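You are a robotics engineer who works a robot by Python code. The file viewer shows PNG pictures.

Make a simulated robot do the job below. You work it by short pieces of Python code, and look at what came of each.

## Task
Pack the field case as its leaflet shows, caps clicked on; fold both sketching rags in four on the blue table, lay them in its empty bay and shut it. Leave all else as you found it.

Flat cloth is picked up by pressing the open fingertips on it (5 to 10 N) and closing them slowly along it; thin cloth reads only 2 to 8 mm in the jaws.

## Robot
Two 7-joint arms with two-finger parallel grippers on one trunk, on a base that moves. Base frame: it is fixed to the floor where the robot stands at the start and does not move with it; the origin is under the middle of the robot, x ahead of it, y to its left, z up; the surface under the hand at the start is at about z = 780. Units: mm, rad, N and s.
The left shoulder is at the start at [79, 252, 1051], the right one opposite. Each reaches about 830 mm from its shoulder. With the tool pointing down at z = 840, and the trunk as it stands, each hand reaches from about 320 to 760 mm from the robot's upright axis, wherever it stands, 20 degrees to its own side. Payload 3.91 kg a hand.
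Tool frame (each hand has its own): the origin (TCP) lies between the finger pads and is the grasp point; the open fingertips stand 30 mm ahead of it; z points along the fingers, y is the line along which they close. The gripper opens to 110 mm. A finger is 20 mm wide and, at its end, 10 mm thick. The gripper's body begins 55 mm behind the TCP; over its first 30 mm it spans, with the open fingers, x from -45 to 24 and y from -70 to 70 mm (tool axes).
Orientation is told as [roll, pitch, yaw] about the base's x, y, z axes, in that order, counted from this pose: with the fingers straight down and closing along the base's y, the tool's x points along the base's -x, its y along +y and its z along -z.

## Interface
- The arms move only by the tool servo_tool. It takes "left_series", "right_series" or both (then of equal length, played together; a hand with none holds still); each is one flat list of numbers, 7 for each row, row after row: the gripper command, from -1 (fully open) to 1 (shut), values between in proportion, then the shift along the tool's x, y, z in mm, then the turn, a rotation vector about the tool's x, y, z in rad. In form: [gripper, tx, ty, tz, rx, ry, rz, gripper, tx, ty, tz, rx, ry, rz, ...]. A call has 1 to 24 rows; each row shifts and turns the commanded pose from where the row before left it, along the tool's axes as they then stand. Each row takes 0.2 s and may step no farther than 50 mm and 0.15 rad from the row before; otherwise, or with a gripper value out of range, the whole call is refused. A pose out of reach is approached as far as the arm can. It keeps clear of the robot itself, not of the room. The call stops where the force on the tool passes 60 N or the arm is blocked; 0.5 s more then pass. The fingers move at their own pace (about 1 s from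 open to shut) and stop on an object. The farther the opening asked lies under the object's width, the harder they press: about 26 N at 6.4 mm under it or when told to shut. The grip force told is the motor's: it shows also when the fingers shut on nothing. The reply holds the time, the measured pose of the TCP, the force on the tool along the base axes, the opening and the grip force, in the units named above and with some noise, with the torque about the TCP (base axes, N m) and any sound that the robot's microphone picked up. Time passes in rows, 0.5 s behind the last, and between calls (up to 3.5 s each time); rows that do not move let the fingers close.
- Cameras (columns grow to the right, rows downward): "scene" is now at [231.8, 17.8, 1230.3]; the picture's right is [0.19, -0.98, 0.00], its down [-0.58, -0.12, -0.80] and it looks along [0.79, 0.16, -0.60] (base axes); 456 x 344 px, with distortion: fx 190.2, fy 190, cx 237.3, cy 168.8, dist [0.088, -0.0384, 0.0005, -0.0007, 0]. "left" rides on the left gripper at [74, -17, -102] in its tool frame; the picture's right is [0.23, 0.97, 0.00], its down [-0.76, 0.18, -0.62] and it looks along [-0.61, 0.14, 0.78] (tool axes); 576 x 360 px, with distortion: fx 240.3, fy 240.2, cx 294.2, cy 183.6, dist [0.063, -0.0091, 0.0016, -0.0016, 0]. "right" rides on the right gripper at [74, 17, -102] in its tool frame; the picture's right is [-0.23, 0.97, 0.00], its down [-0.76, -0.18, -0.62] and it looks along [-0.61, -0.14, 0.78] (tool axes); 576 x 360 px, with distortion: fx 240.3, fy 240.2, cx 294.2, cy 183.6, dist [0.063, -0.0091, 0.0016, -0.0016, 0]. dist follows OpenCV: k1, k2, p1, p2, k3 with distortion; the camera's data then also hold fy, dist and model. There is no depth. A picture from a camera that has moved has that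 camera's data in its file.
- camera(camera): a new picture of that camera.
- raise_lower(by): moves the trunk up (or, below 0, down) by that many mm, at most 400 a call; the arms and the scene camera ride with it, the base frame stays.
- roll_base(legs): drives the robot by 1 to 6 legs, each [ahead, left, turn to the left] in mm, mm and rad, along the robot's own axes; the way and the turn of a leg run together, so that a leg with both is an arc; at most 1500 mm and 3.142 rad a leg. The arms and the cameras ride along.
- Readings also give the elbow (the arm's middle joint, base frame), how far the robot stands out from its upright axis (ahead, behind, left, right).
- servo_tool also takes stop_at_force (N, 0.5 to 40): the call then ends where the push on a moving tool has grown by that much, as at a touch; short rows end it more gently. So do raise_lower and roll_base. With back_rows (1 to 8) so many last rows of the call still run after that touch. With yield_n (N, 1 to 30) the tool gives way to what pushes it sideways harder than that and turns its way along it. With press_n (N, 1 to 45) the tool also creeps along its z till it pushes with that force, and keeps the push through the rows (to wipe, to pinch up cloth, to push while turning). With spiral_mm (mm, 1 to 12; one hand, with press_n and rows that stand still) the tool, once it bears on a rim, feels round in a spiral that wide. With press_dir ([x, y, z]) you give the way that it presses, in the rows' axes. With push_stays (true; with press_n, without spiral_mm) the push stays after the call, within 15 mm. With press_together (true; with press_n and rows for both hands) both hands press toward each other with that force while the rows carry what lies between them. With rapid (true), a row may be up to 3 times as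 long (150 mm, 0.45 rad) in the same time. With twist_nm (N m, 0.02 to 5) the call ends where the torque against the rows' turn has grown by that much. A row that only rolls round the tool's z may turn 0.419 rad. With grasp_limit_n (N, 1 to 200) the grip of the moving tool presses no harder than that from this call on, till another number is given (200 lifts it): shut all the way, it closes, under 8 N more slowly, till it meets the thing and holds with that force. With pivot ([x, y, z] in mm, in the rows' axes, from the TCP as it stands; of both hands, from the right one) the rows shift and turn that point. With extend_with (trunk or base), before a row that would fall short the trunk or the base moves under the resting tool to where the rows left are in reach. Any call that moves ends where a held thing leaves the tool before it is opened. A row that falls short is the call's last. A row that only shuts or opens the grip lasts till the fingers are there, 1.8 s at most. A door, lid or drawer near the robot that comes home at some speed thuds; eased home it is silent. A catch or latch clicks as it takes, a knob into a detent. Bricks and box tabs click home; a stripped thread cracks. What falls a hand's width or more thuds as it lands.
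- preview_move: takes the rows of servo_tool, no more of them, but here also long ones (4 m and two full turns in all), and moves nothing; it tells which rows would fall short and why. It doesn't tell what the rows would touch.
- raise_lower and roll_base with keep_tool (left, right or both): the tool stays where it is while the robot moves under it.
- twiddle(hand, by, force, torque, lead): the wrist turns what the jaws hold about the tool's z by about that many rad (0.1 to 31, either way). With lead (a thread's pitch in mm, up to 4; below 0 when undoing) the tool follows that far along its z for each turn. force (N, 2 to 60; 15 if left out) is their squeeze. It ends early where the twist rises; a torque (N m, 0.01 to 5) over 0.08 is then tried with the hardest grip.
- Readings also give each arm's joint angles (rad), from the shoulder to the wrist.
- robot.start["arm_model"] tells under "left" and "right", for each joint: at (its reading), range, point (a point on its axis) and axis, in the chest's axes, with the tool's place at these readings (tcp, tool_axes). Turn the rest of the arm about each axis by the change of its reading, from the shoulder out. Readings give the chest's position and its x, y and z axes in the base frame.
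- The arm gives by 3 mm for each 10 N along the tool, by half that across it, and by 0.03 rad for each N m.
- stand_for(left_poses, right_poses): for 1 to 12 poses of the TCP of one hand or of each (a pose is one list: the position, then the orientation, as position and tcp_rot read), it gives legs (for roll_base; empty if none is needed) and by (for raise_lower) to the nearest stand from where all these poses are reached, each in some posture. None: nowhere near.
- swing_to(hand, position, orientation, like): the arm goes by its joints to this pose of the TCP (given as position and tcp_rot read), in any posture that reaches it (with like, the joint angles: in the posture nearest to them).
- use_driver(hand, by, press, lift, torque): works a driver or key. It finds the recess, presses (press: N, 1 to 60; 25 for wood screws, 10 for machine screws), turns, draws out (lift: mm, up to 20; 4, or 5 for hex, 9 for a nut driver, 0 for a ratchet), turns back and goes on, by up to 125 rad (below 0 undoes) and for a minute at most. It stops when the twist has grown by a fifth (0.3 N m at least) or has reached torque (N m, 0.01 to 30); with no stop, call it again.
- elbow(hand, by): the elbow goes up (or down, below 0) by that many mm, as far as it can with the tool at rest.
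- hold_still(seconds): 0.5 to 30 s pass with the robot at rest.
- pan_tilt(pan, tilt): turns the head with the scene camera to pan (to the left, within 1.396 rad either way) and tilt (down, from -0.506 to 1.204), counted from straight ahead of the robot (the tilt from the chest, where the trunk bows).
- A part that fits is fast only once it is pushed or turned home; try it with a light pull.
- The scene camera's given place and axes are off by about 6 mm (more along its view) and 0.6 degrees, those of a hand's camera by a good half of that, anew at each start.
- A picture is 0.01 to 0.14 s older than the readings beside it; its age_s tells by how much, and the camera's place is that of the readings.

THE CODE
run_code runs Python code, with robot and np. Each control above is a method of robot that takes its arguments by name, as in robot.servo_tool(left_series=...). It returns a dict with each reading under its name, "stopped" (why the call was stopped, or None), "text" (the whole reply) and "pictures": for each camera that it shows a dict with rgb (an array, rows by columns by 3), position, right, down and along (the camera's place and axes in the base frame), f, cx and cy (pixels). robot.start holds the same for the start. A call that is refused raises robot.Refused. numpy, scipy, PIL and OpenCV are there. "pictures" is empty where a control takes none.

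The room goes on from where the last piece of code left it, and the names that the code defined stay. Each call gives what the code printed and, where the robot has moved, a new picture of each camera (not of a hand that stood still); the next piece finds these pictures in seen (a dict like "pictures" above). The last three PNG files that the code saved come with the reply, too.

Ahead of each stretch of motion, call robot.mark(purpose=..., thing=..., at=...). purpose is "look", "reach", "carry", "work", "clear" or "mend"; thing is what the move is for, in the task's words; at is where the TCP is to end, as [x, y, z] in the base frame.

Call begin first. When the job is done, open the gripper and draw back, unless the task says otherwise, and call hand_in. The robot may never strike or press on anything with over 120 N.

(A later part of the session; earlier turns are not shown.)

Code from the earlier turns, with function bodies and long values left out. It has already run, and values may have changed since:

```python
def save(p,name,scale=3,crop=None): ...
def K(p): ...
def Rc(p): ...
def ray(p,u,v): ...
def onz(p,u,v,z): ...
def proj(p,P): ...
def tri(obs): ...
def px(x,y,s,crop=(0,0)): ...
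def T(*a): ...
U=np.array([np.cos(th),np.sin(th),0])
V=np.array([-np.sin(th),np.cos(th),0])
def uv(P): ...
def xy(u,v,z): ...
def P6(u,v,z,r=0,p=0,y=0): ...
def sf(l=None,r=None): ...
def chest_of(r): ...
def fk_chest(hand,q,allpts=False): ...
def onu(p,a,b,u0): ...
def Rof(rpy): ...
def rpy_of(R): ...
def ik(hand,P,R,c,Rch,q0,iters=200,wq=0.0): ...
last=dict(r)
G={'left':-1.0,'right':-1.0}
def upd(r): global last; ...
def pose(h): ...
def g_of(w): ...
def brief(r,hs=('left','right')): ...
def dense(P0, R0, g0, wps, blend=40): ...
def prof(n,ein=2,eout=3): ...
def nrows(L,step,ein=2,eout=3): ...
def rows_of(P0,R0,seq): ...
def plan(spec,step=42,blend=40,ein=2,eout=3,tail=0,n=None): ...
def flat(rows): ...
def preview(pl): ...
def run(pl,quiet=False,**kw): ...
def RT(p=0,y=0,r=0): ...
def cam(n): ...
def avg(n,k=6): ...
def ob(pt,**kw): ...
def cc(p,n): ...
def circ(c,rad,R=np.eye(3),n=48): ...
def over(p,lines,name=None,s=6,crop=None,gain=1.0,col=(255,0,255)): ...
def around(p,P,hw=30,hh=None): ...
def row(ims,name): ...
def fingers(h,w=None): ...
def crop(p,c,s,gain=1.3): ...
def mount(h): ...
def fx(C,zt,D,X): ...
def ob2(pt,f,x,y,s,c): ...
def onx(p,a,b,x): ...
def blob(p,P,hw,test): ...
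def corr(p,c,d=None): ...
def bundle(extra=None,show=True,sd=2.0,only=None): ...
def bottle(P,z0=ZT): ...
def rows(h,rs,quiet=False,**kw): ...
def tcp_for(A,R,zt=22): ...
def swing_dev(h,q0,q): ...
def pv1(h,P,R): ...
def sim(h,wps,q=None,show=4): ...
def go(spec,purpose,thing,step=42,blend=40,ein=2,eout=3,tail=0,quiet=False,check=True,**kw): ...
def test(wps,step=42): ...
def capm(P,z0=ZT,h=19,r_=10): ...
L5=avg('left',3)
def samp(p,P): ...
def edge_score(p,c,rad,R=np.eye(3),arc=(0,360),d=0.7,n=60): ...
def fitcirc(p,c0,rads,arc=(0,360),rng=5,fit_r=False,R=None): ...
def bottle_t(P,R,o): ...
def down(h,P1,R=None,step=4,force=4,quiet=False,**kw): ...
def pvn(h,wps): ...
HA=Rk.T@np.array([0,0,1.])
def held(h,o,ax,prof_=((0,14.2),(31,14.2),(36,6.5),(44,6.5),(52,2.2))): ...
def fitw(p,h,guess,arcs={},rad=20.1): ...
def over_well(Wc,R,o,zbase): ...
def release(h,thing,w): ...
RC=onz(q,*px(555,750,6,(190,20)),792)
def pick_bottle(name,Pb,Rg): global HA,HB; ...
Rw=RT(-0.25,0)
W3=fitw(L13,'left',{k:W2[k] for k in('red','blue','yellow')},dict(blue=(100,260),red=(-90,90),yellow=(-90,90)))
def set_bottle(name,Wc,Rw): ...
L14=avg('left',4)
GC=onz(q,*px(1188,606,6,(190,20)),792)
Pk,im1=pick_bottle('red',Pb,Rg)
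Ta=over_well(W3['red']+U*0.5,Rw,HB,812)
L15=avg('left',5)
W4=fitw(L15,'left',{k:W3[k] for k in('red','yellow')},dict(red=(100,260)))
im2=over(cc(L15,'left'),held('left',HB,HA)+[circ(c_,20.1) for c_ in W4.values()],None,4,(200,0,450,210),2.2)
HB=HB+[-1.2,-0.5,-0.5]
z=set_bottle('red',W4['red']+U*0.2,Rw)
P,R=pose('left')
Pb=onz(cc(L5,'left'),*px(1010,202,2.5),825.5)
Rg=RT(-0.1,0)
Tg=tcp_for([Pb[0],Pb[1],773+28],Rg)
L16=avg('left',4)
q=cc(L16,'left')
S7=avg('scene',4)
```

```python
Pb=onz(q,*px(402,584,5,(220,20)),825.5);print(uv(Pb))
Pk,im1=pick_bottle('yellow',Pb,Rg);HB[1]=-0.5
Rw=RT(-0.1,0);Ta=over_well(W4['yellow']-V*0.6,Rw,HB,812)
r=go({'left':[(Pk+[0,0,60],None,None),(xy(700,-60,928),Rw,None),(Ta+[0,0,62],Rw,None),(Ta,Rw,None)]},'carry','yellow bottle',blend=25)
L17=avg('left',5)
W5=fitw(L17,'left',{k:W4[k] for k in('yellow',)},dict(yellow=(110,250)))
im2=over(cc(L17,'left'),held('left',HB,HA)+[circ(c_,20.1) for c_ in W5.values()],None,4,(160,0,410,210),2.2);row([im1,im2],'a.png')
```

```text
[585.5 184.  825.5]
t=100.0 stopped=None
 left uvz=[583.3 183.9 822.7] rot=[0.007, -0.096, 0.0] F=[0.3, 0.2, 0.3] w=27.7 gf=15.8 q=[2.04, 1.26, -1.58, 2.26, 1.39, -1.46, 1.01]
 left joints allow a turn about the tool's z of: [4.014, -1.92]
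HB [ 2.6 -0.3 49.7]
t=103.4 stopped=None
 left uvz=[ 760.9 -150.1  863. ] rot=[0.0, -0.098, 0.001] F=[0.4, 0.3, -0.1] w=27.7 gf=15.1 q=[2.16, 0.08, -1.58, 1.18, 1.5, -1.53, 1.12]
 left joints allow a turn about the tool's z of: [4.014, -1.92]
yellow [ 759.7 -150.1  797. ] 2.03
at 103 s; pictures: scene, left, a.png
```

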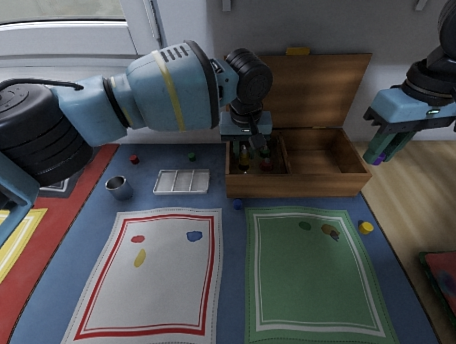

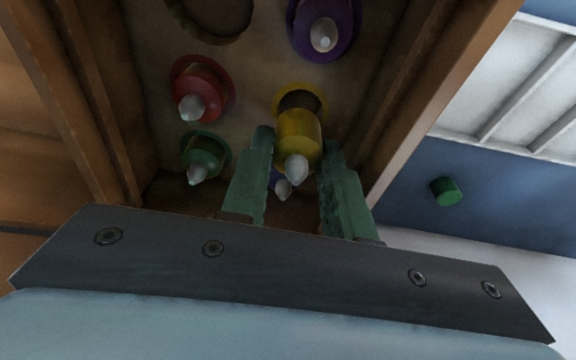

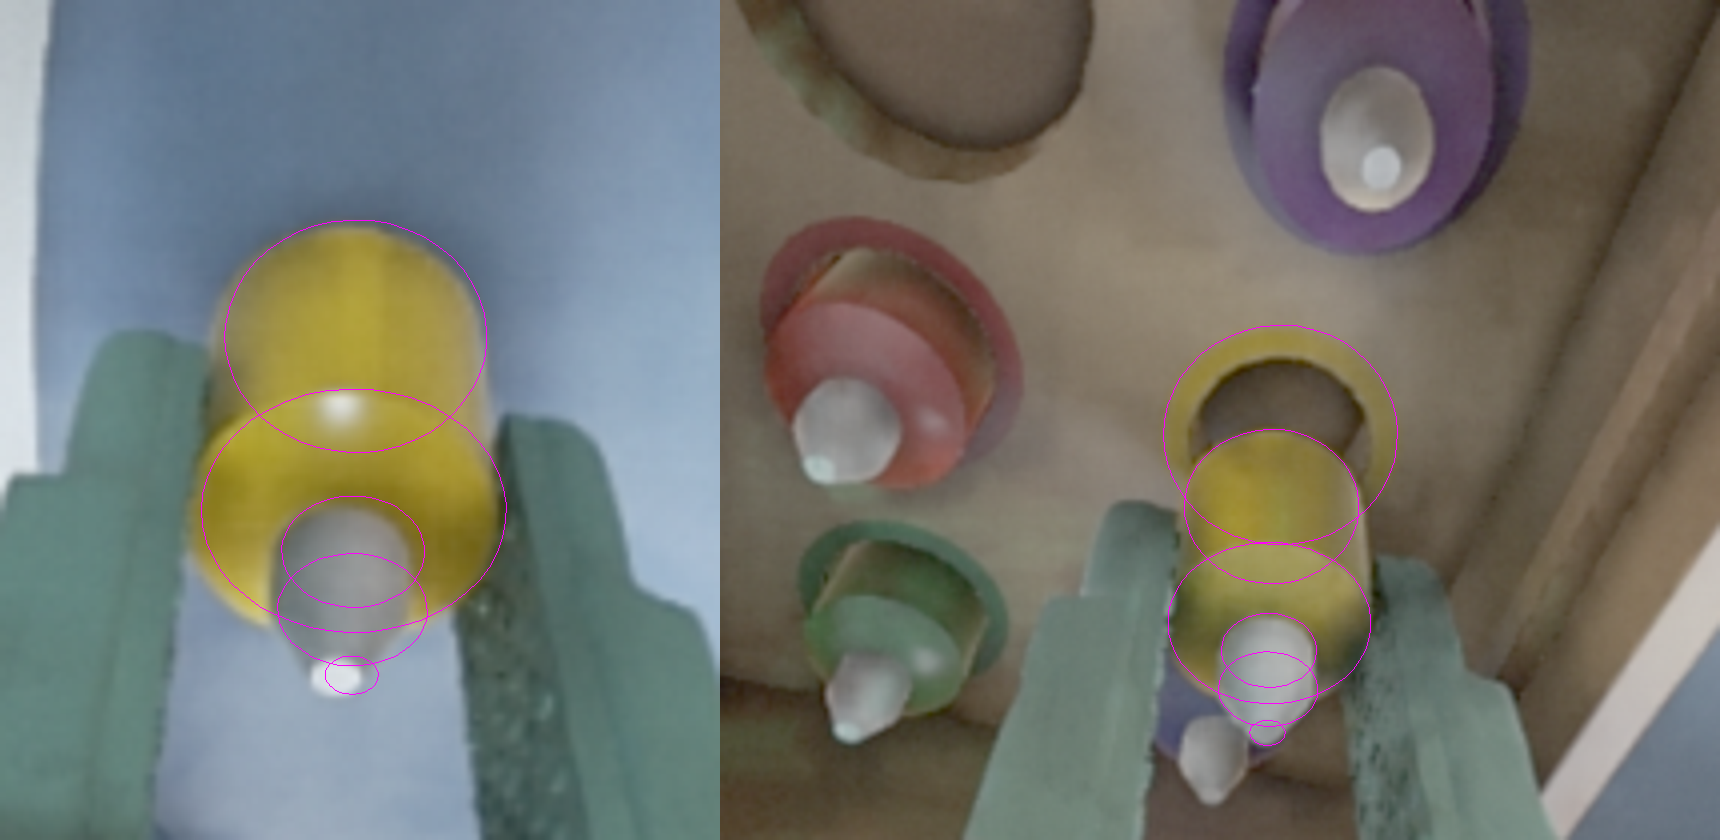

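```python
z=set_bottle('yellow',W5['yellow']+U*0.5,Rw)
assert z<786
release('left','yellow bottle',35)
P,R=pose('left');Rg=RT(-0.2,0);Tg=tcp_for([RC[0],RC[1],773+15],Rg)
r=go({'right':[(xy(662,-370,935),RT(0,0.1),None),(xy(700,-200,925),RT(),None),(xy(709,-156,905),RT(),None)],
      'left':[(P+[0,0,80],None,None),(xy(780,110,905),Rg,g_of(40)),(Tg+[0,0,45],Rg,None)]},'carry','purple cap')
L18=avg('left',4);R8=avg('right',6)
HC=np.array([0.3,0,37.]);CP=((0,10),(19,10))
row([over(cc(L18,'left'),capm(RC,773),None,5,(230,20,370,200),1.5),over(cc(R8,'right'),held('right',HC,np.array([0,0,-1.]),CP)+bottle(xy(709,-156,0),781),None,5,(200,20,400,200),2)],'a.png')
```

```text
t=106.2 stopped=stopped in row 11 (left hand): the force on the tool changed by as much as was asked; the commanded pose now lies on the row's line, as far along as the tool got
 left uvz=[ 757.7 -149.7  830.2] rot=[0.002, -0.098, 0.0] F=[0.3, 0.4, 0.2] w=27.7 gf=15.3 q=[2.1, 0.08, -1.59, 1.2, 1.45, -1.49, 1.13]
 left joints allow a turn about the tool's z of: [4.014, -1.92] | stopped in row 11 (left hand): the force on the tool changed by as much as was asked; the commanded pose now lies on the row's line, as far along as the tool got
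base z 780.5041376445762
t=109.9 stopped=None
 right uvz=[ 709.8 -156.1  905. ] rot=[0.0, -0.002, 0.003] F=[0.3, 0.1, 0.4] w=20.2 gf=26.3 q=[2.15, 0.22, -1.43, 1.44, 1.55, -1.71, 1.21]
 left uvz=[794.4 173.2 855.5] rot=[0.0, -0.191, -0.002] F=[0.3, -0.2, 0.4] w=37.8 gf=0.0 q=[2.13, 0.81, -1.56, 1.47, 1.44, -1.42, 0.67]
 left joints allow a turn about the tool's z of: [3.665, -2.269] | right joints allow a turn about the tool's z of: [1.745, -4.189]
at 110 s; pictures: scene, right, left, a.png
```

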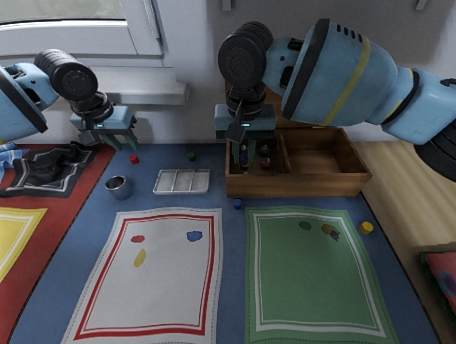

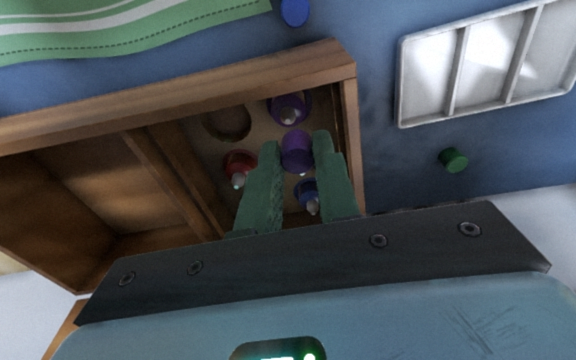

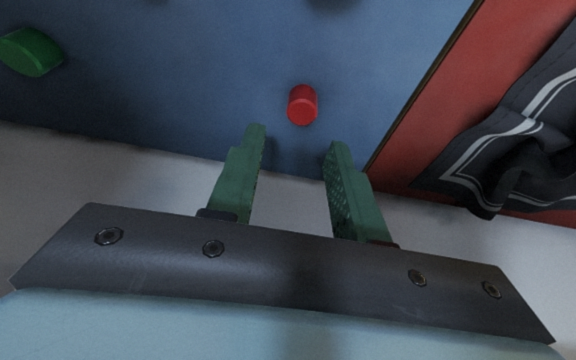

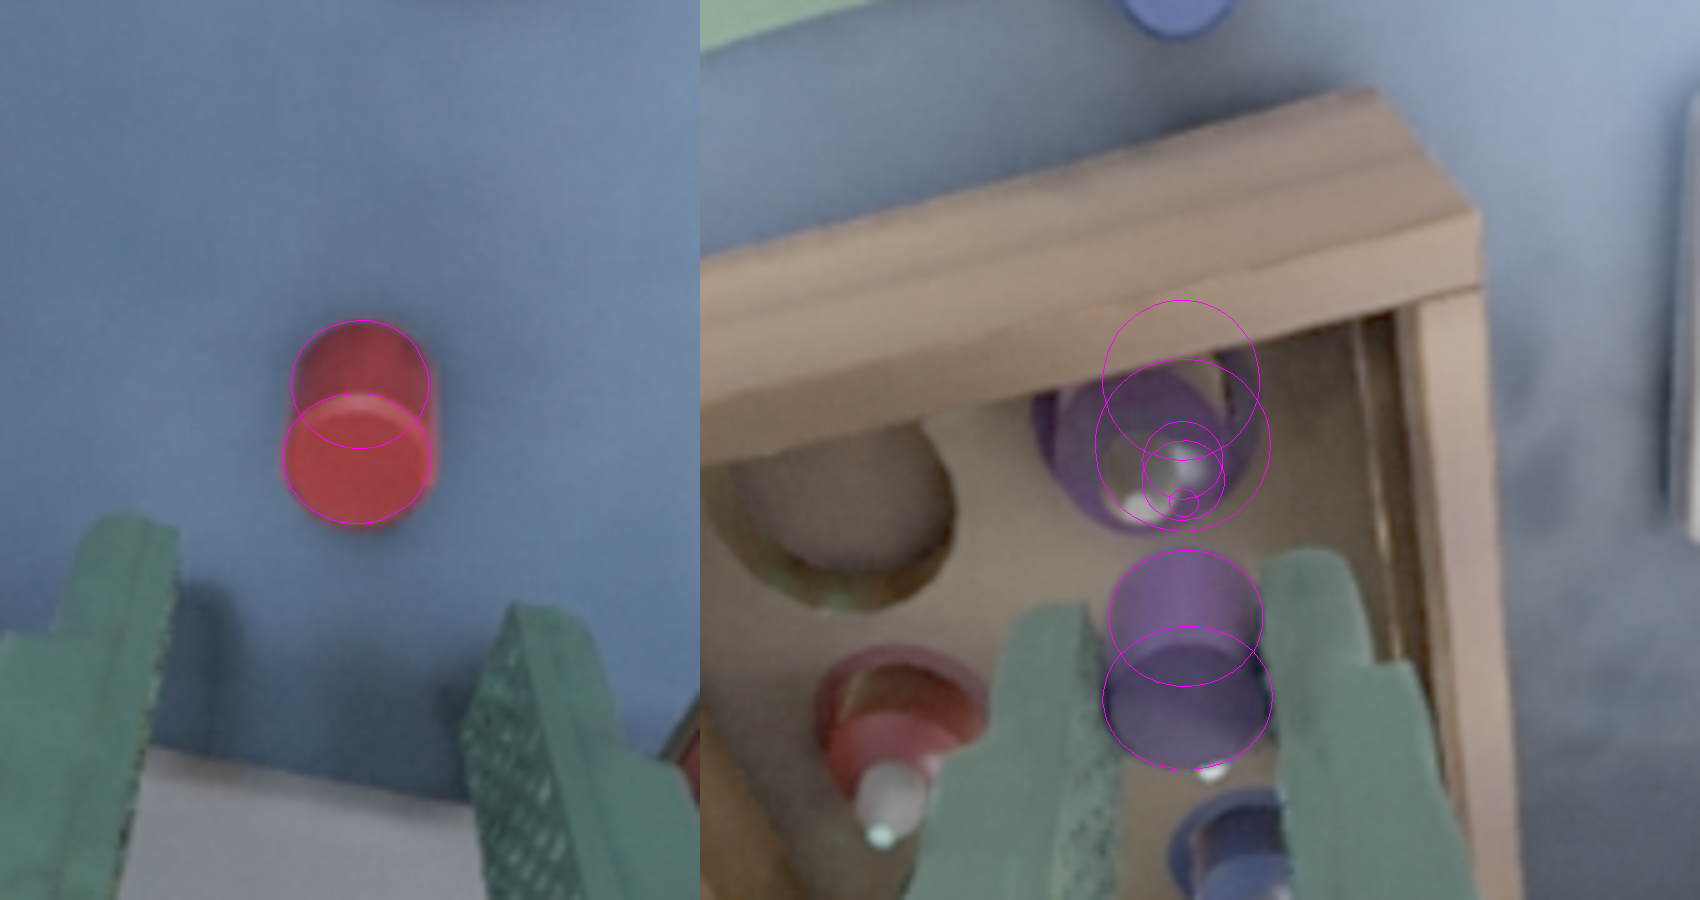

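```python
q=cc(R8,'right')
for z in (829,833,837):
    print(z,[uv(onz(q,*px(x-700,y,5,(200,20)),z)) for x,y in((1138,509),(881,836),(1211,770))])
RC=onz(cc(L18,'left'),*px(360,461,5,(230,20)),792);print(uv(RC))
```

```text
829 [array([ 710.1, -163.6,  829. ]), array([ 763.3, -227.4,  829. ]), array([ 762.3, -162.9,  829. ])]
833 [array([ 708.3, -163. ,  833. ]), array([ 760.3, -225.5,  833. ]), array([ 759.3, -162.4,  833. ])]
837 [array([ 706.6, -162.5,  837. ]), array([ 757.4, -223.5,  837. ]), array([ 756.4, -161.9,  837. ])]
[798.6 174.5 792. ]
at 110 s; pictures: none, as the robot has not moved
```

```python
Np=xy(709.5,-163.4,829.5);Rw=RT()
Ta=over_well(Np,Rw,HC,840)
r=go({'right':[(Ta+[0,0,12],Rw,None),(Ta,Rw,None)]},'carry','purple cap',step=15)
R9=avg('right',4)
Tb=over_well(Np,Rw,HC,808)
robot.mark(purpose="carry", thing="purple cap", at=list(Tb+[0,0,7]))
r=down('right',Tb,Rw,step=3,force=4);P,R=pose('right');print('cap base z',(P+R@HC)[2])
R10=avg('right',4)
row([crop(R9,(230,70,370,200),6,2),crop(R10,(230,70,370,200),6,2)],'a.png')
```

```text
t=110.8 stopped=None
 right uvz=[ 708.9 -163.1  876.3] rot=[0.0, -0.002, -0.006] F=[0.0, -0.1, 0.4] w=19.9 gf=25.5 q=[2.12, 0.25, -1.47, 1.47, 1.53, -1.66, 1.22]
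 right joints allow a turn about the tool's z of: [1.745, -4.189]
t=113.4 stopped=stopped in row 10 (right hand): the force on the tool changed by as much as was asked; the commanded pose now lies on the row's line, as far along as the tool got
 right uvz=[ 709.6 -163.2  854.9] rot=[0.0, 0.007, 0.005] F=[-0.1, 0.2, 1.2] w=19.9 gf=25.9 q=[2.08, 0.24, -1.48, 1.46, 1.5, -1.64, 1.2]
 right joints allow a turn about the tool's z of: [1.745, -4.189] | stopped in row 10 (right hand): the force on the tool changed by as much as was asked; the commanded pose now lies on the row's line, as far along as the tool got
cap base z 817.9030064791485
at 113 s; pictures: scene, right, a.png
```

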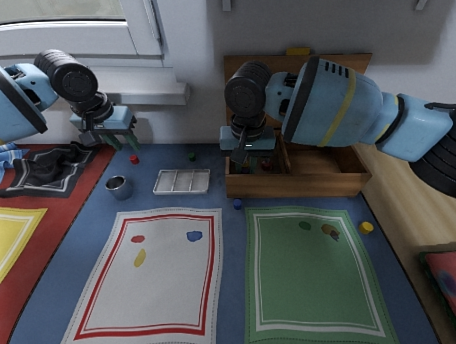

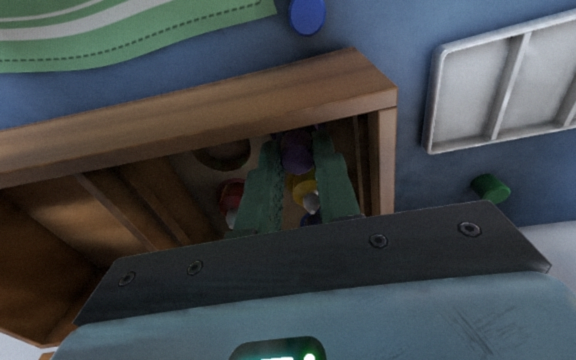

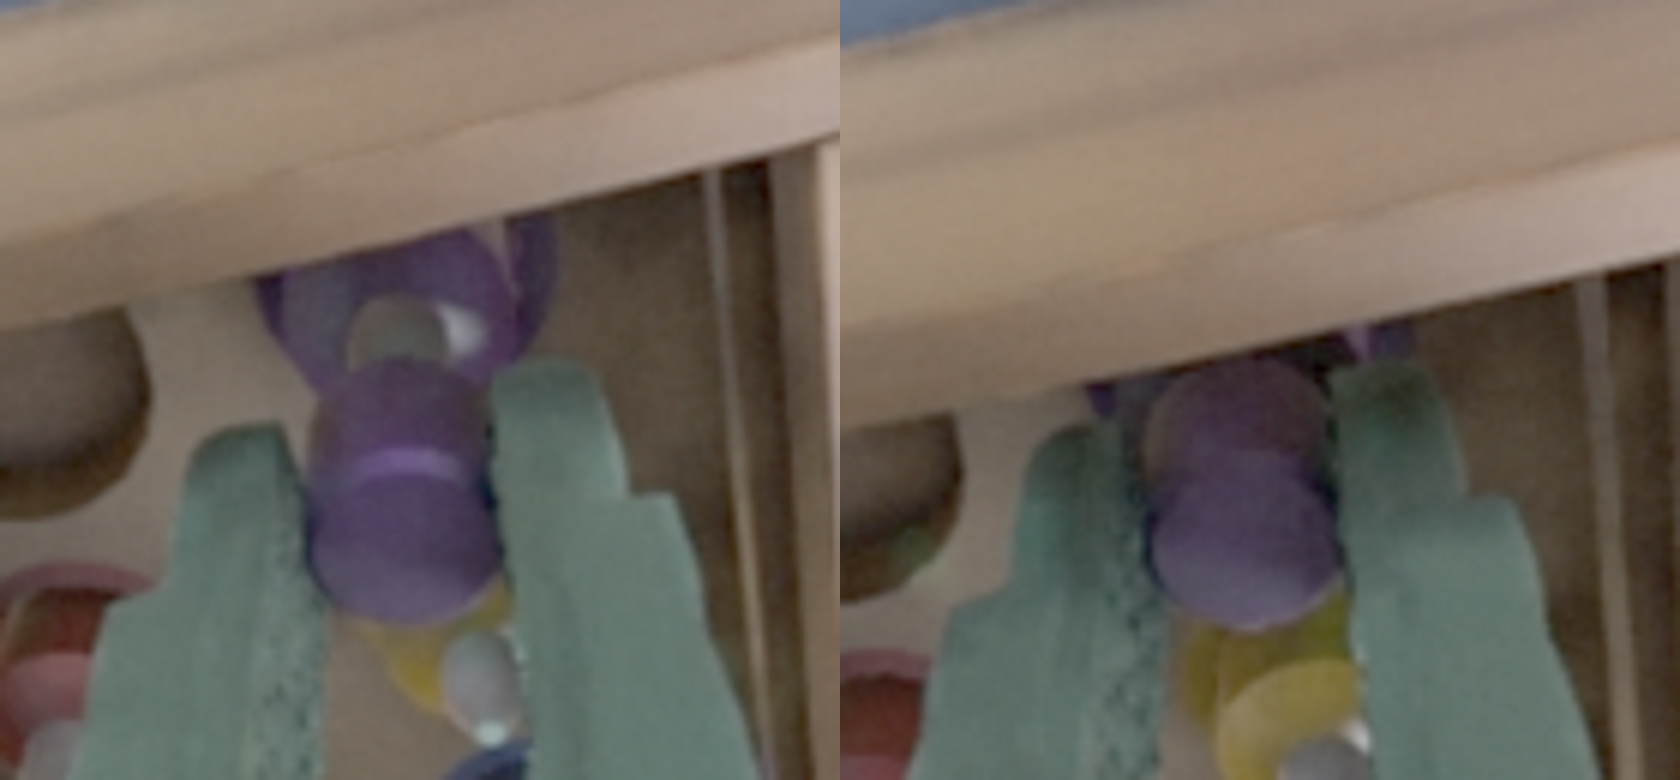

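```python
robot.mark(purpose="work", thing="purple cap", at=list(pose('right')[0]-[0,0,4]))
r=rows('right',[[1,0,0,0,0,0,0]]*5,press_n=22);P,R=pose('right');print('cap base z',(P+R@HC)[2]);print(r['text'][-500:])
R11=avg('right',4);crop(R11,(230,70,370,200),6,2).save('a.png')
```

```text
t=114.7 stopped=None
 right uvz=[ 710.1 -162.6  850.4] rot=[0.003, 0.002, 0.005] F=[-0.1, -0.2, 18.0] w=20.4 gf=26.2 q=[2.07, 0.25, -1.48, 1.46, 1.49, -1.63, 1.2]
 right joints allow a turn about the tool's z of: [1.745, -4.189]
cap base z 813.4008404991174
ight_width: 20.4
right_grasp_force: 26.2
right_joint angles: [2.068, 0.246, -1.482, 1.457, 1.491, -1.628, 1.199]
right_elbow: [651.0, -311.0, 1024.0]
right joints allow a turn about the tool's z of: [1.745, -4.189]
trunk travel left (down, up): [-309.0, 205.0]
robot x, y, heading: [188.7, -95.1, 0.21]
stands out: [660.0, 320.0, 540.0, 370.0]
chest position: [249.6, -84.1, 1058.4]
chest axes: [[0.8206, 0.1709, -0.5454], [-0.2039, 0.979, 0.0], [0.5339, 0.1112, 0.8382]]
head pan, tilt: [0.0, 0.852]
at 115 s; pictures: scene, right, a.png
```

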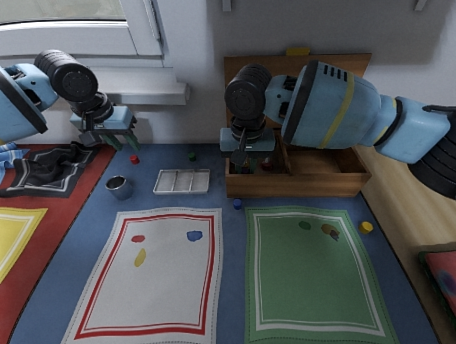

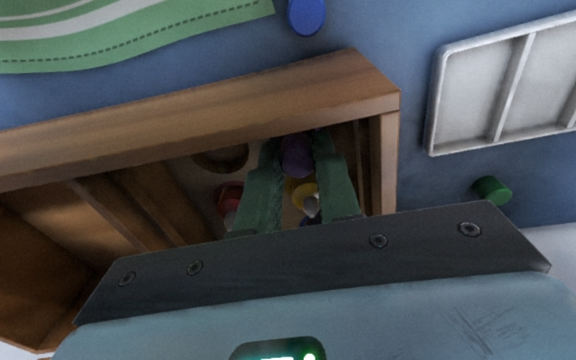

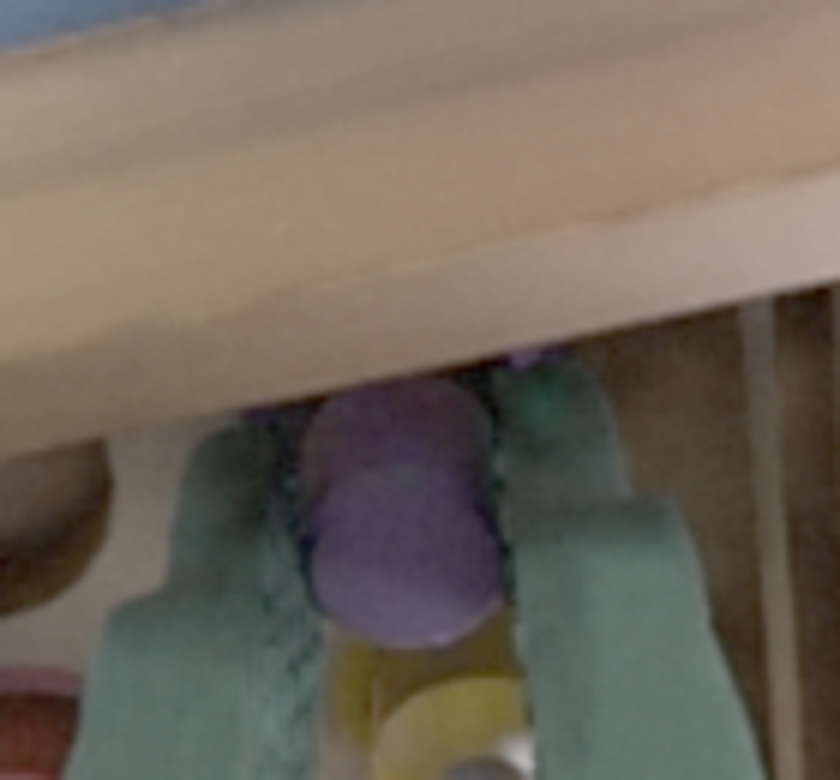

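```python
r=rows('right',[[1,0,0,0,0,0,0]]*5,press_n=36);P,R=pose('right');print('cap base z (no slip)',(P+R@HC)[2])
R12=avg('right',4);crop(R12,(230,70,370,200),6,2).save('a.png')
```

```text
t=116.0 stopped=None
 right uvz=[ 709.5 -162.4  845.3] rot=[0.004, -0.004, 0.005] F=[-0.8, -2.2, 36.8] w=19.9 gf=26.1 q=[2.06, 0.24, -1.48, 1.46, 1.48, -1.62, 1.2]
 right joints allow a turn about the tool's z of: [1.745, -4.189]
cap base z (no slip) 808.2993920000426
at 116 s; pictures: scene, right, a.png
```

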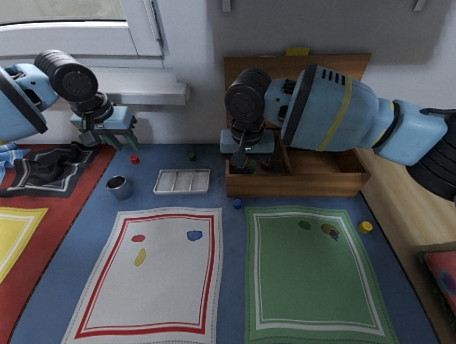

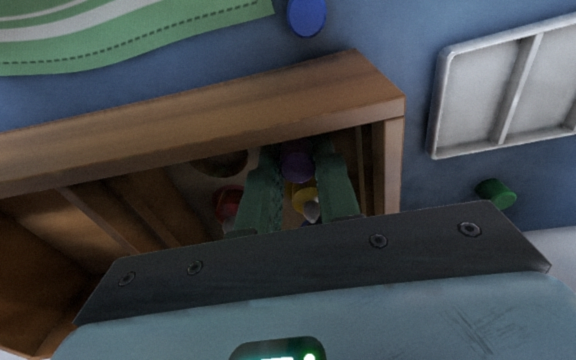

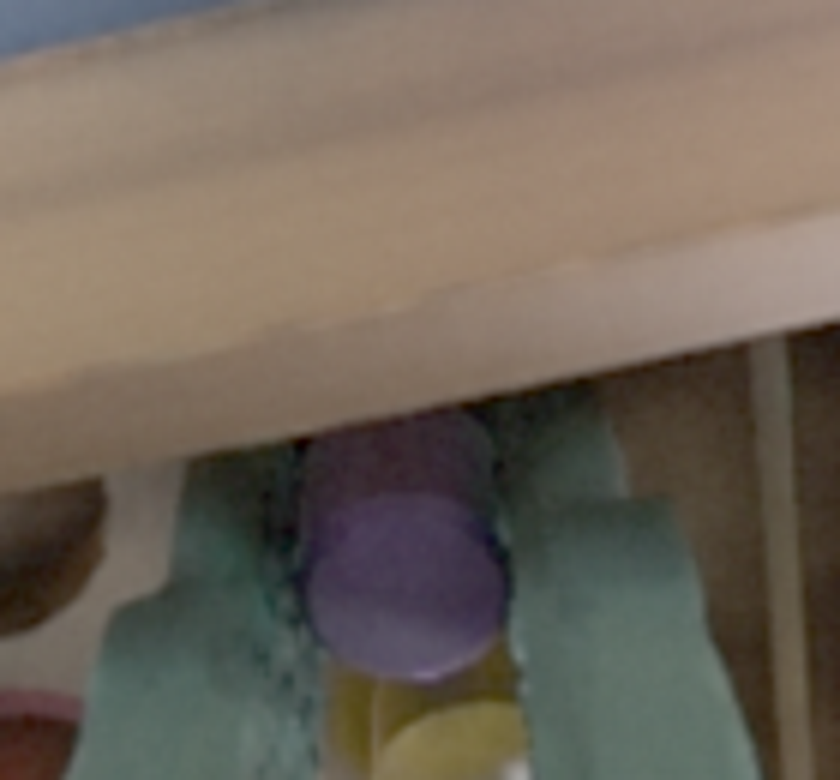

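```python
q=cc(R12,'right');P,R=pose('right');d=ray(q,*px(405,587,6,(230,70)));o=np.array(q['position'])
t=((P-o)@R[:,0]+0.3)/(d@R[:,0]);top=o+d*t;print('cap top',uv(top))
robot.mark(purpose="work", thing="purple cap", at=[P[0],P[1],top[2]+28])
r=rows('right',[[g_of(28),0,0,-9,0,0,0],[g_of(28),0,0,-9,0,0,0],[g_of(28),0,0,-9,0,0,0],[g_of(28),0,0,-8,0,0,0]])
print(pose('right')[0][2]-30-top[2])
```

```text
cap top [ 709.2 -162.4  835.8]
t=117.1 stopped=None
 right uvz=[ 710.2 -163.   861.8] rot=[0.004, 0.006, 0.003] F=[-0.2, 0.4, -0.1] w=28.6 gf=1.7 q=[2.08, 0.25, -1.46, 1.46, 1.5, -1.66, 1.2]
 right joints allow a turn about the tool's z of: [1.745, -4.189]
-4.042414094310061
at 117 s; pictures: scene, right
```

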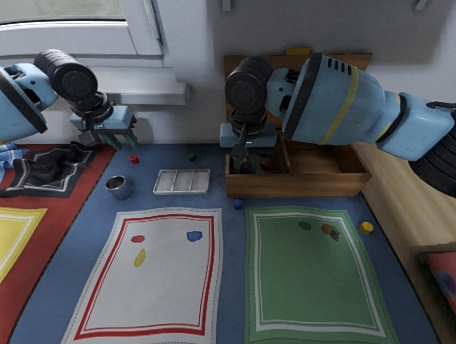

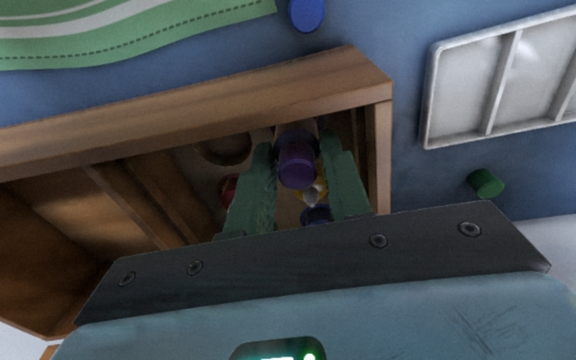

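```python
R13=avg('right',8);S8=avg('scene',8)
q=cc(R13,'right');P,R=pose('right')
row([crop(R13,(230,90,370,230),6,2.2),over(q,bottle(xy(709.5,-163.2,0),781)+capm(xy(709.5,-163.2,0),817),None,6,(230,90,370,230),2.2)],'a.png')
crop(S8,(215,130,295,200),10,2.0).save('b.png')
print(robot.camera(camera='right')['text'][:600])
```

```text
taken
at 117 s; pictures: a.png, b.png
```

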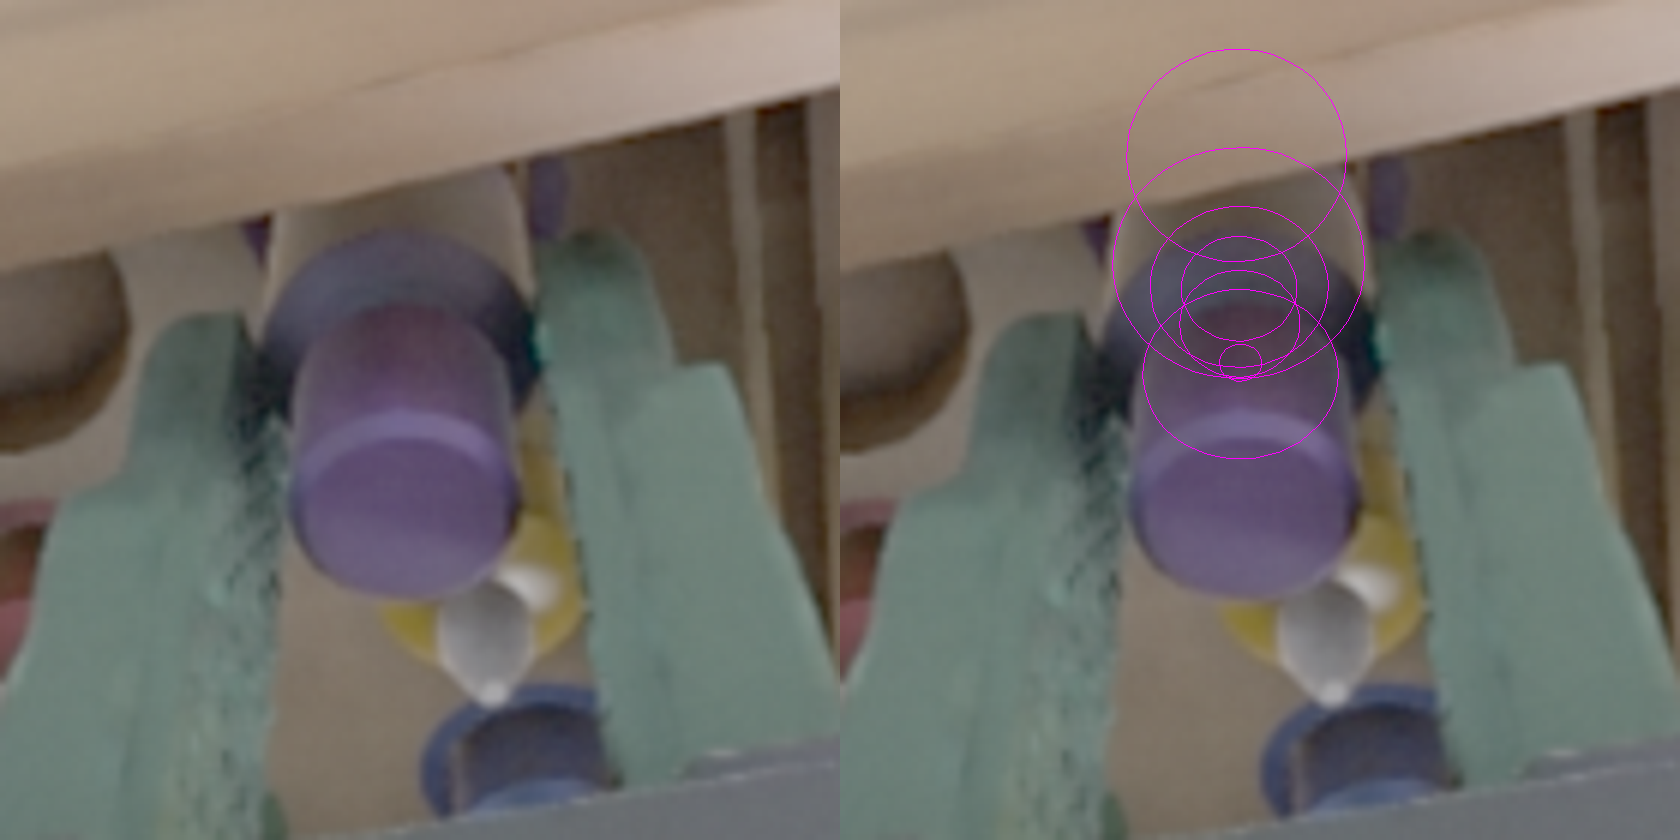

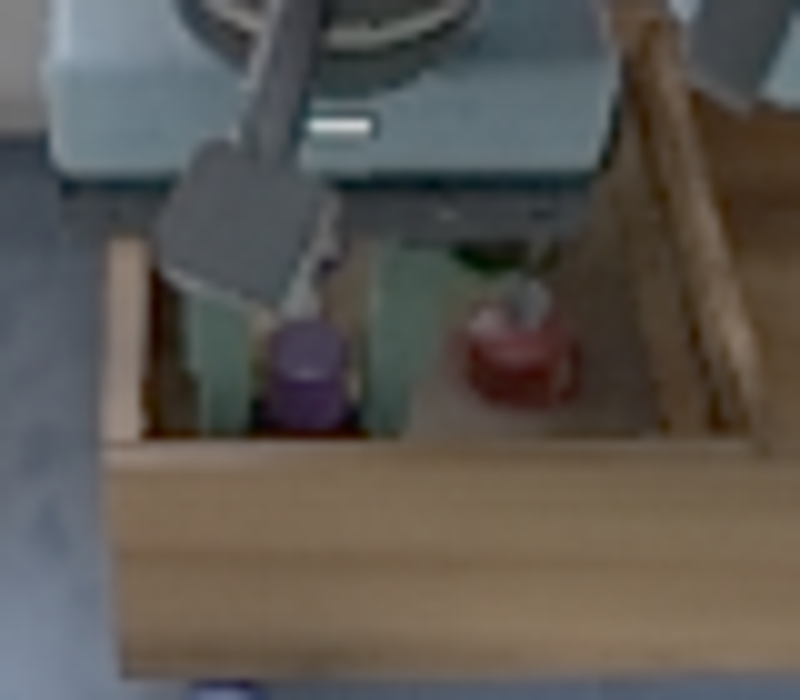

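```python
over(q,bottle(xy(709.5,-163.0,0),801)[1:2]+capm(xy(709.5,-163.0,0),836),'a.png',7,(250,110,350,210),2.2)
P,R=pose('right')
robot.mark(purpose="mend", thing="purple bottle", at=list(P-[0,0,21]))
r=down('right',xy(709.6,-162.9,836),RT(),step=3,force=2.5)
R14=avg('right',6);q=cc(R14,'right')
over(q,bottle(xy(709.5,-163.0,0),781)[1:2]+capm(xy(709.5,-163.0,0),816),'b.png',7,(250,110,350,210),2.2)
```

```text
t=119.2 stopped=None
 right uvz=[ 709.6 -163.3  836.9] rot=[-0.005, -0.003, 0.005] F=[0.2, 0.4, 1.7] w=28.8 gf=1.8 q=[2.04, 0.25, -1.48, 1.46, 1.45, -1.63, 1.2]
 right joints allow a turn about the tool's z of: [1.745, -4.189]
at 119 s; pictures: scene, right, a.png, b.png
```

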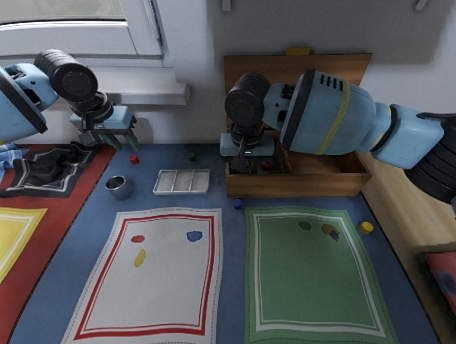

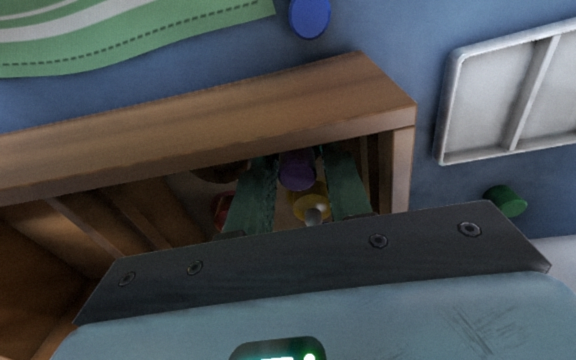

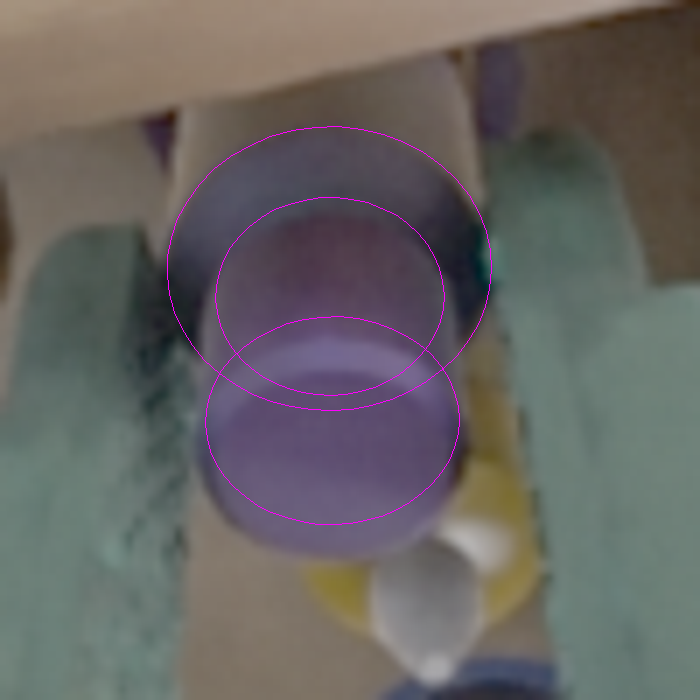

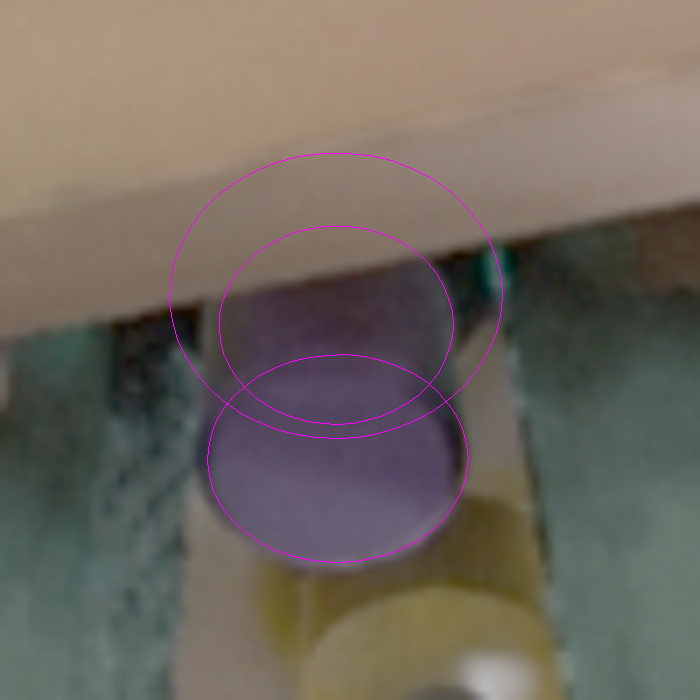

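```python
robot.mark(purpose="work", thing="purple cap", at=list(xy(709.5,-163.2,865)))
r=rows('right',[[g_of(36),0,0,0,0,0,0]],quiet=True)
P,R=pose('right')
r=run(plan({'right':[(xy(709.5,-163.2,873),RT(),None)]},step=16))
r=rows('right',[[1,0,0,0,0,0,0]])
R15=avg('right',4)
r=rows('right',[[1,0,0,2,0,0,0]]*7,stop_at_force=3)
z0=pose('right')[0][2];print('tips',z0-30)
r=rows('right',[[1,0,0,0,0,0,0]]*5,press_n=30);print('sank',z0-pose('right')[0][2])
```

```text
t=120.9 stopped=None
 right uvz=[ 709.2 -163.4  872.9] rot=[0.003, -0.004, 0.003] F=[0.1, 0.2, 0.3] w=35.7 gf=0.0 q=[2.1, 0.25, -1.46, 1.47, 1.51, -1.66, 1.21]
 right joints allow a turn about the tool's z of: [1.745, -4.189]
t=121.9 stopped=None
 right uvz=[ 709.3 -163.3  872.7] rot=[0.003, 0.002, 0.005] F=[0.0, 0.3, 0.2] w=0.0 gf=20.4 q=[2.1, 0.25, -1.45, 1.47, 1.51, -1.67, 1.21]
 right joints allow a turn about the tool's z of: [1.745, -4.189]
t=123.1 stopped=stopped in row 3 (right hand): the force on the tool changed by as much as was asked; the commanded pose now lies on the row's line, as far along as the tool got
 right uvz=[ 709.5 -163.7  870.2] rot=[0.003, 0.002, 0.003] F=[0.0, 0.1, 0.9] w=0.0 gf=20.8 q=[2.09, 0.25, -1.46, 1.47, 1.51, -1.66, 1.2]
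 right joints allow a turn about the tool's z of: [1.745, -4.189] | stopped in row 3 (right hand): the force on the tool changed by as much as was asked; the commanded pose now lies on the row's line, as far along as the tool got
tips 840.2
t=124.5 stopped=None
 right uvz=[ 709.  -163.4  868.6] rot=[0.005, -0.005, 0.005] F=[-0.1, -3.4, 29.4] w=0.0 gf=19.7 q=[2.09, 0.25, -1.45, 1.47, 1.5, -1.66, 1.2]
 right joints allow a turn about the tool's z of: [1.745, -4.189] | heard: snap
sank 1.6000000000000227
at 124 s; pictures: scene, right
```

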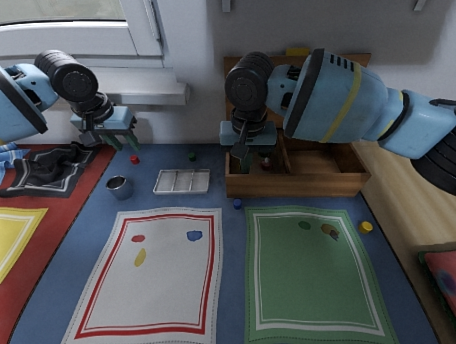

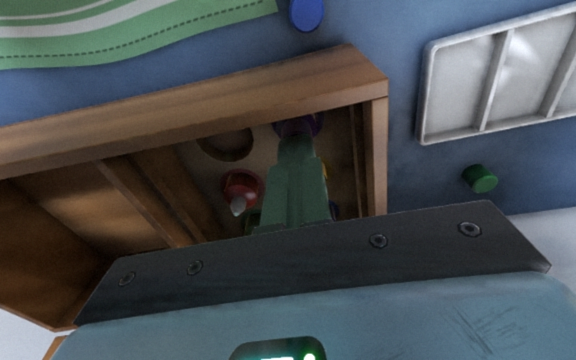

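```python
def unload(pl,h,mm):
    # after a press the commanded pose lies below the measured one: take that back first
    R=pose(h)[1];t=R.T@np.array([0,0,mm])
    for k in pl:
        pl[k]=[[G[k]]+(list(t) if k==h else [0,0,0])+[0,0,0]]+pl[k]
    return pl
def go2(spec,purpose,thing,h,mm,**kw):
    pl=unload(plan(spec,**kw),h,mm)
    t=preview(pl)
    if not t.startswith('every'): print('NOT RUN:',t); raise RuntimeError('preview')
    robot.mark(purpose=purpose,thing=thing,at=[float(a) for a in spec[list(spec)[0]][-1][0]])
    return run(pl)
P,R=pose('right');YC=xy(583,-427,792);RgL=RT(-0.2,0);Tg=tcp_for([RC[0],RC[1],773+15],RgL)
r=go2({'right':[(P+[0,0,42],None,None),(xy(625,-300,905),RT(),g_of(40)),([YC[0],YC[1],855],RT(),None)],
       'left':[(Tg+[0,0,20],RgL,None),(Tg,RgL,None)]},'reach','yellow cap','right',15,blend=25)
L19=avg('left',4);R16=avg('right',4);S9=avg('scene',5)
row([over(cc(L19,'left'),capm(RC,773),None,5,(240,70,360,200),1.5),over(cc(R16,'right'),capm(YC,773),None,5,(240,70,360,200),1.5),crop(S9,(215,130,295,200),8,2.0)],'a.png')
```

```text
t=127.2 stopped=None
 right uvz=[ 581.9 -426.5  856.3] rot=[-0.002, 0.005, -0.004] F=[-0.2, 0.4, 0.3] w=39.9 gf=0.0 q=[1.98, 1.15, -1.38, 2.21, 1.54, -1.64, 1.06]
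 left uvz=[795.5 174.8 808.8] rot=[0.002, -0.201, -0.002] F=[0.3, 0.0, 0.5] w=37.8 gf=0.0 q=[2.05, 0.81, -1.57, 1.46, 1.38, -1.33, 0.67]
 left joints allow a turn about the tool's z of: [3.665, -2.269] | right joints allow a turn about the tool's z of: [1.92, -4.014]
at 127 s; pictures: scene, right, left, a.png
```

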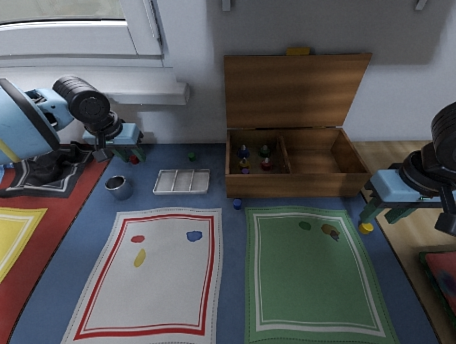

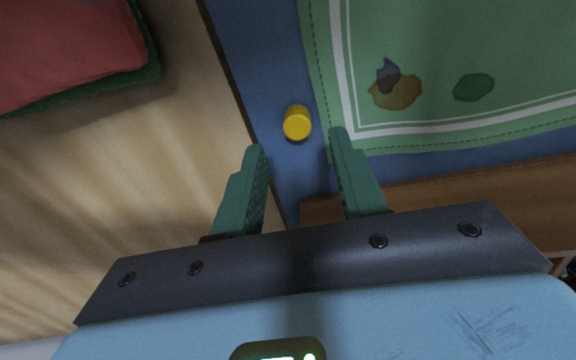

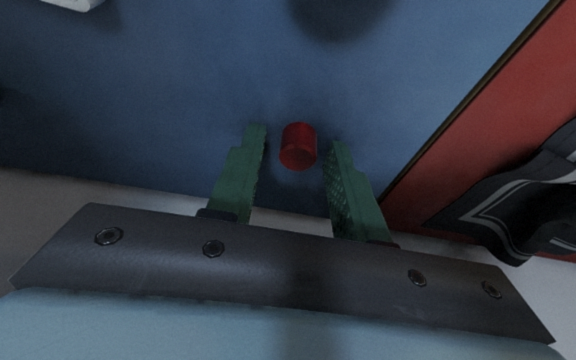

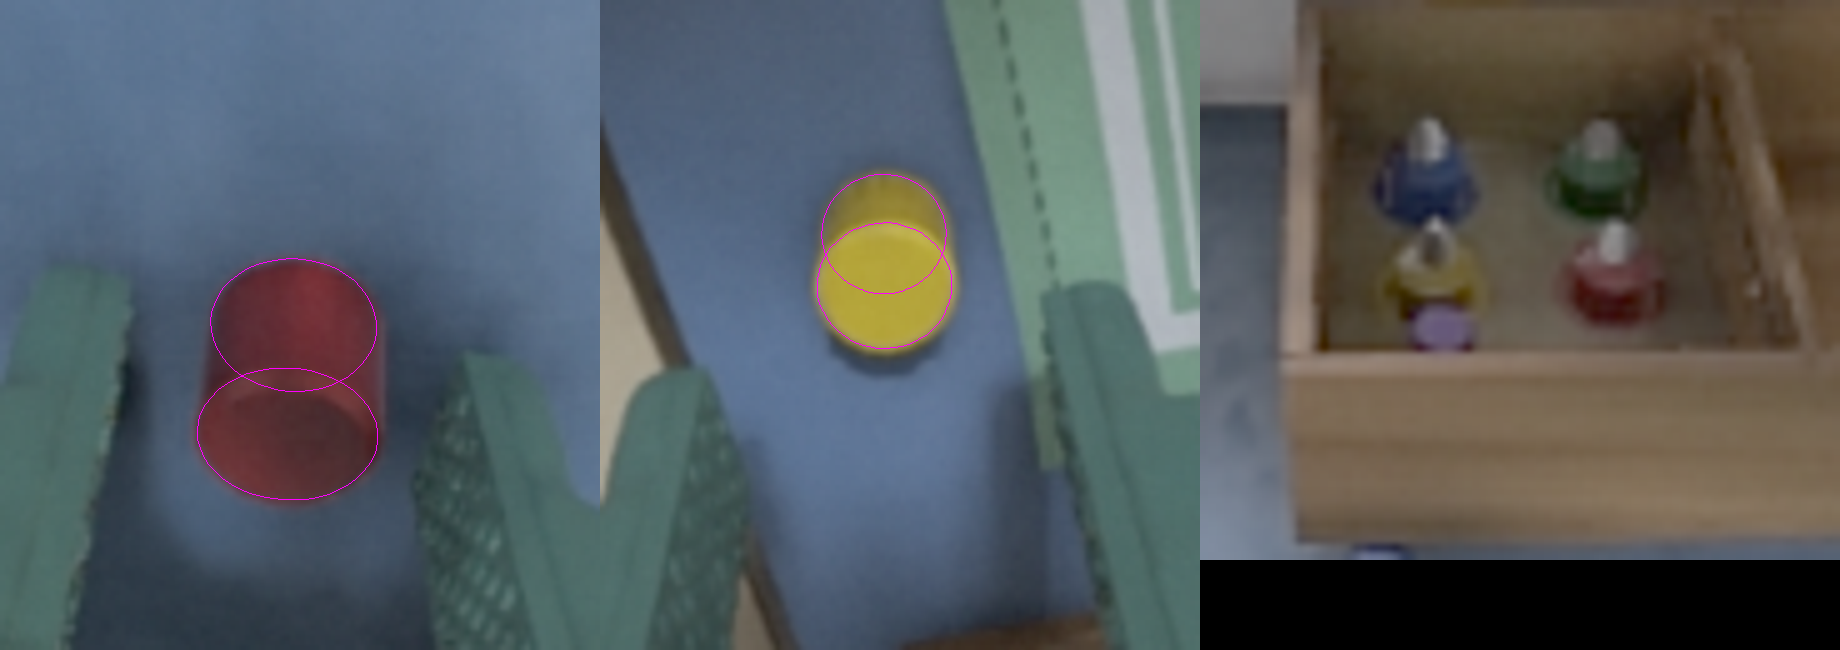

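```python
CP=((0,10),(20.5,10));HCs={};HAs={}
def grip_cap(h,name,Pc,z0=773):
    robot.mark(purpose="reach", thing=name+" cap", at=[float(a) for a in pose(h)[0]])
    rows(h,[[1,0,0,0,0,0,0]],grasp_limit_n=15)
    assert 17<last[h+'_width']<23
    Pk,Rk=pose(h);HAs[h]=Rk.T@np.array([0,0,1.]);o=Rk.T@(np.array([Pc[0],Pc[1],z0])-Pk);print('HC',o);o[1]=-0.5 if h=='left' else 0;HCs[h]=o
    return Pk
Pk=grip_cap('left','red',RC)
Rw=RT(-0.2,0);Nr=xy(762,-214,833);Ta=over_well(Nr,Rw,HCs['left'],858)
r=go({'left':[(Pk+[0,0,55]-U*5,None,None),(xy(770,-40,915),Rw,None),(Ta+[0,0,18],Rw,None),(Ta,Rw,None)],
      'right':[([YC[0],YC[1],830],RT(),None),([YC[0],YC[1],809],RT(),None)]},'carry','red cap',blend=25)
L20=avg('left',6);R17=avg('right',3)
row([over(cc(L20,'left'),held('left',HCs['left'],HAs['left'],CP)+bottle(Nr,781),None,6,(240,50,360,200),2),over(cc(R17,'right'),capm(YC,772,20.5),None,5,(240,70,360,200),1.5)],'a.png')
```

```text
t=128.6 stopped=None
 left uvz=[795.6 174.8 808.8] rot=[0.002, -0.201, -0.004] F=[0.2, 0.1, 0.4] w=19.9 gf=15.3 q=[2.05, 0.81, -1.57, 1.46, 1.38, -1.33, 0.67]
 left joints allow a turn about the tool's z of: [3.665, -2.269]
HC [ 4.3 -0.3 35.7]
t=131.8 stopped=None
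 left uvz=[ 760.2 -213.9  895.5] rot=[-0.002, -0.201, 0.002] F=[0.4, -0.1, 0.4] w=19.9 gf=14.8 q=[2.2, -0.09, -1.55, 1.06, 1.43, -1.53, 1.16]
 right uvz=[ 583.5 -427.1  809.4] rot=[0.0, 0.0, 0.003] F=[0.1, 0.0, 0.4] w=39.9 gf=0.0 q=[1.89, 1.15, -1.44, 2.2, 1.43, -1.55, 1.04]
 left joints allow a turn about the tool's z of: [4.014, -1.745] | right joints allow a turn about the tool's z of: [1.92, -4.014]
at 132 s; pictures: scene, right, left, a.png
```

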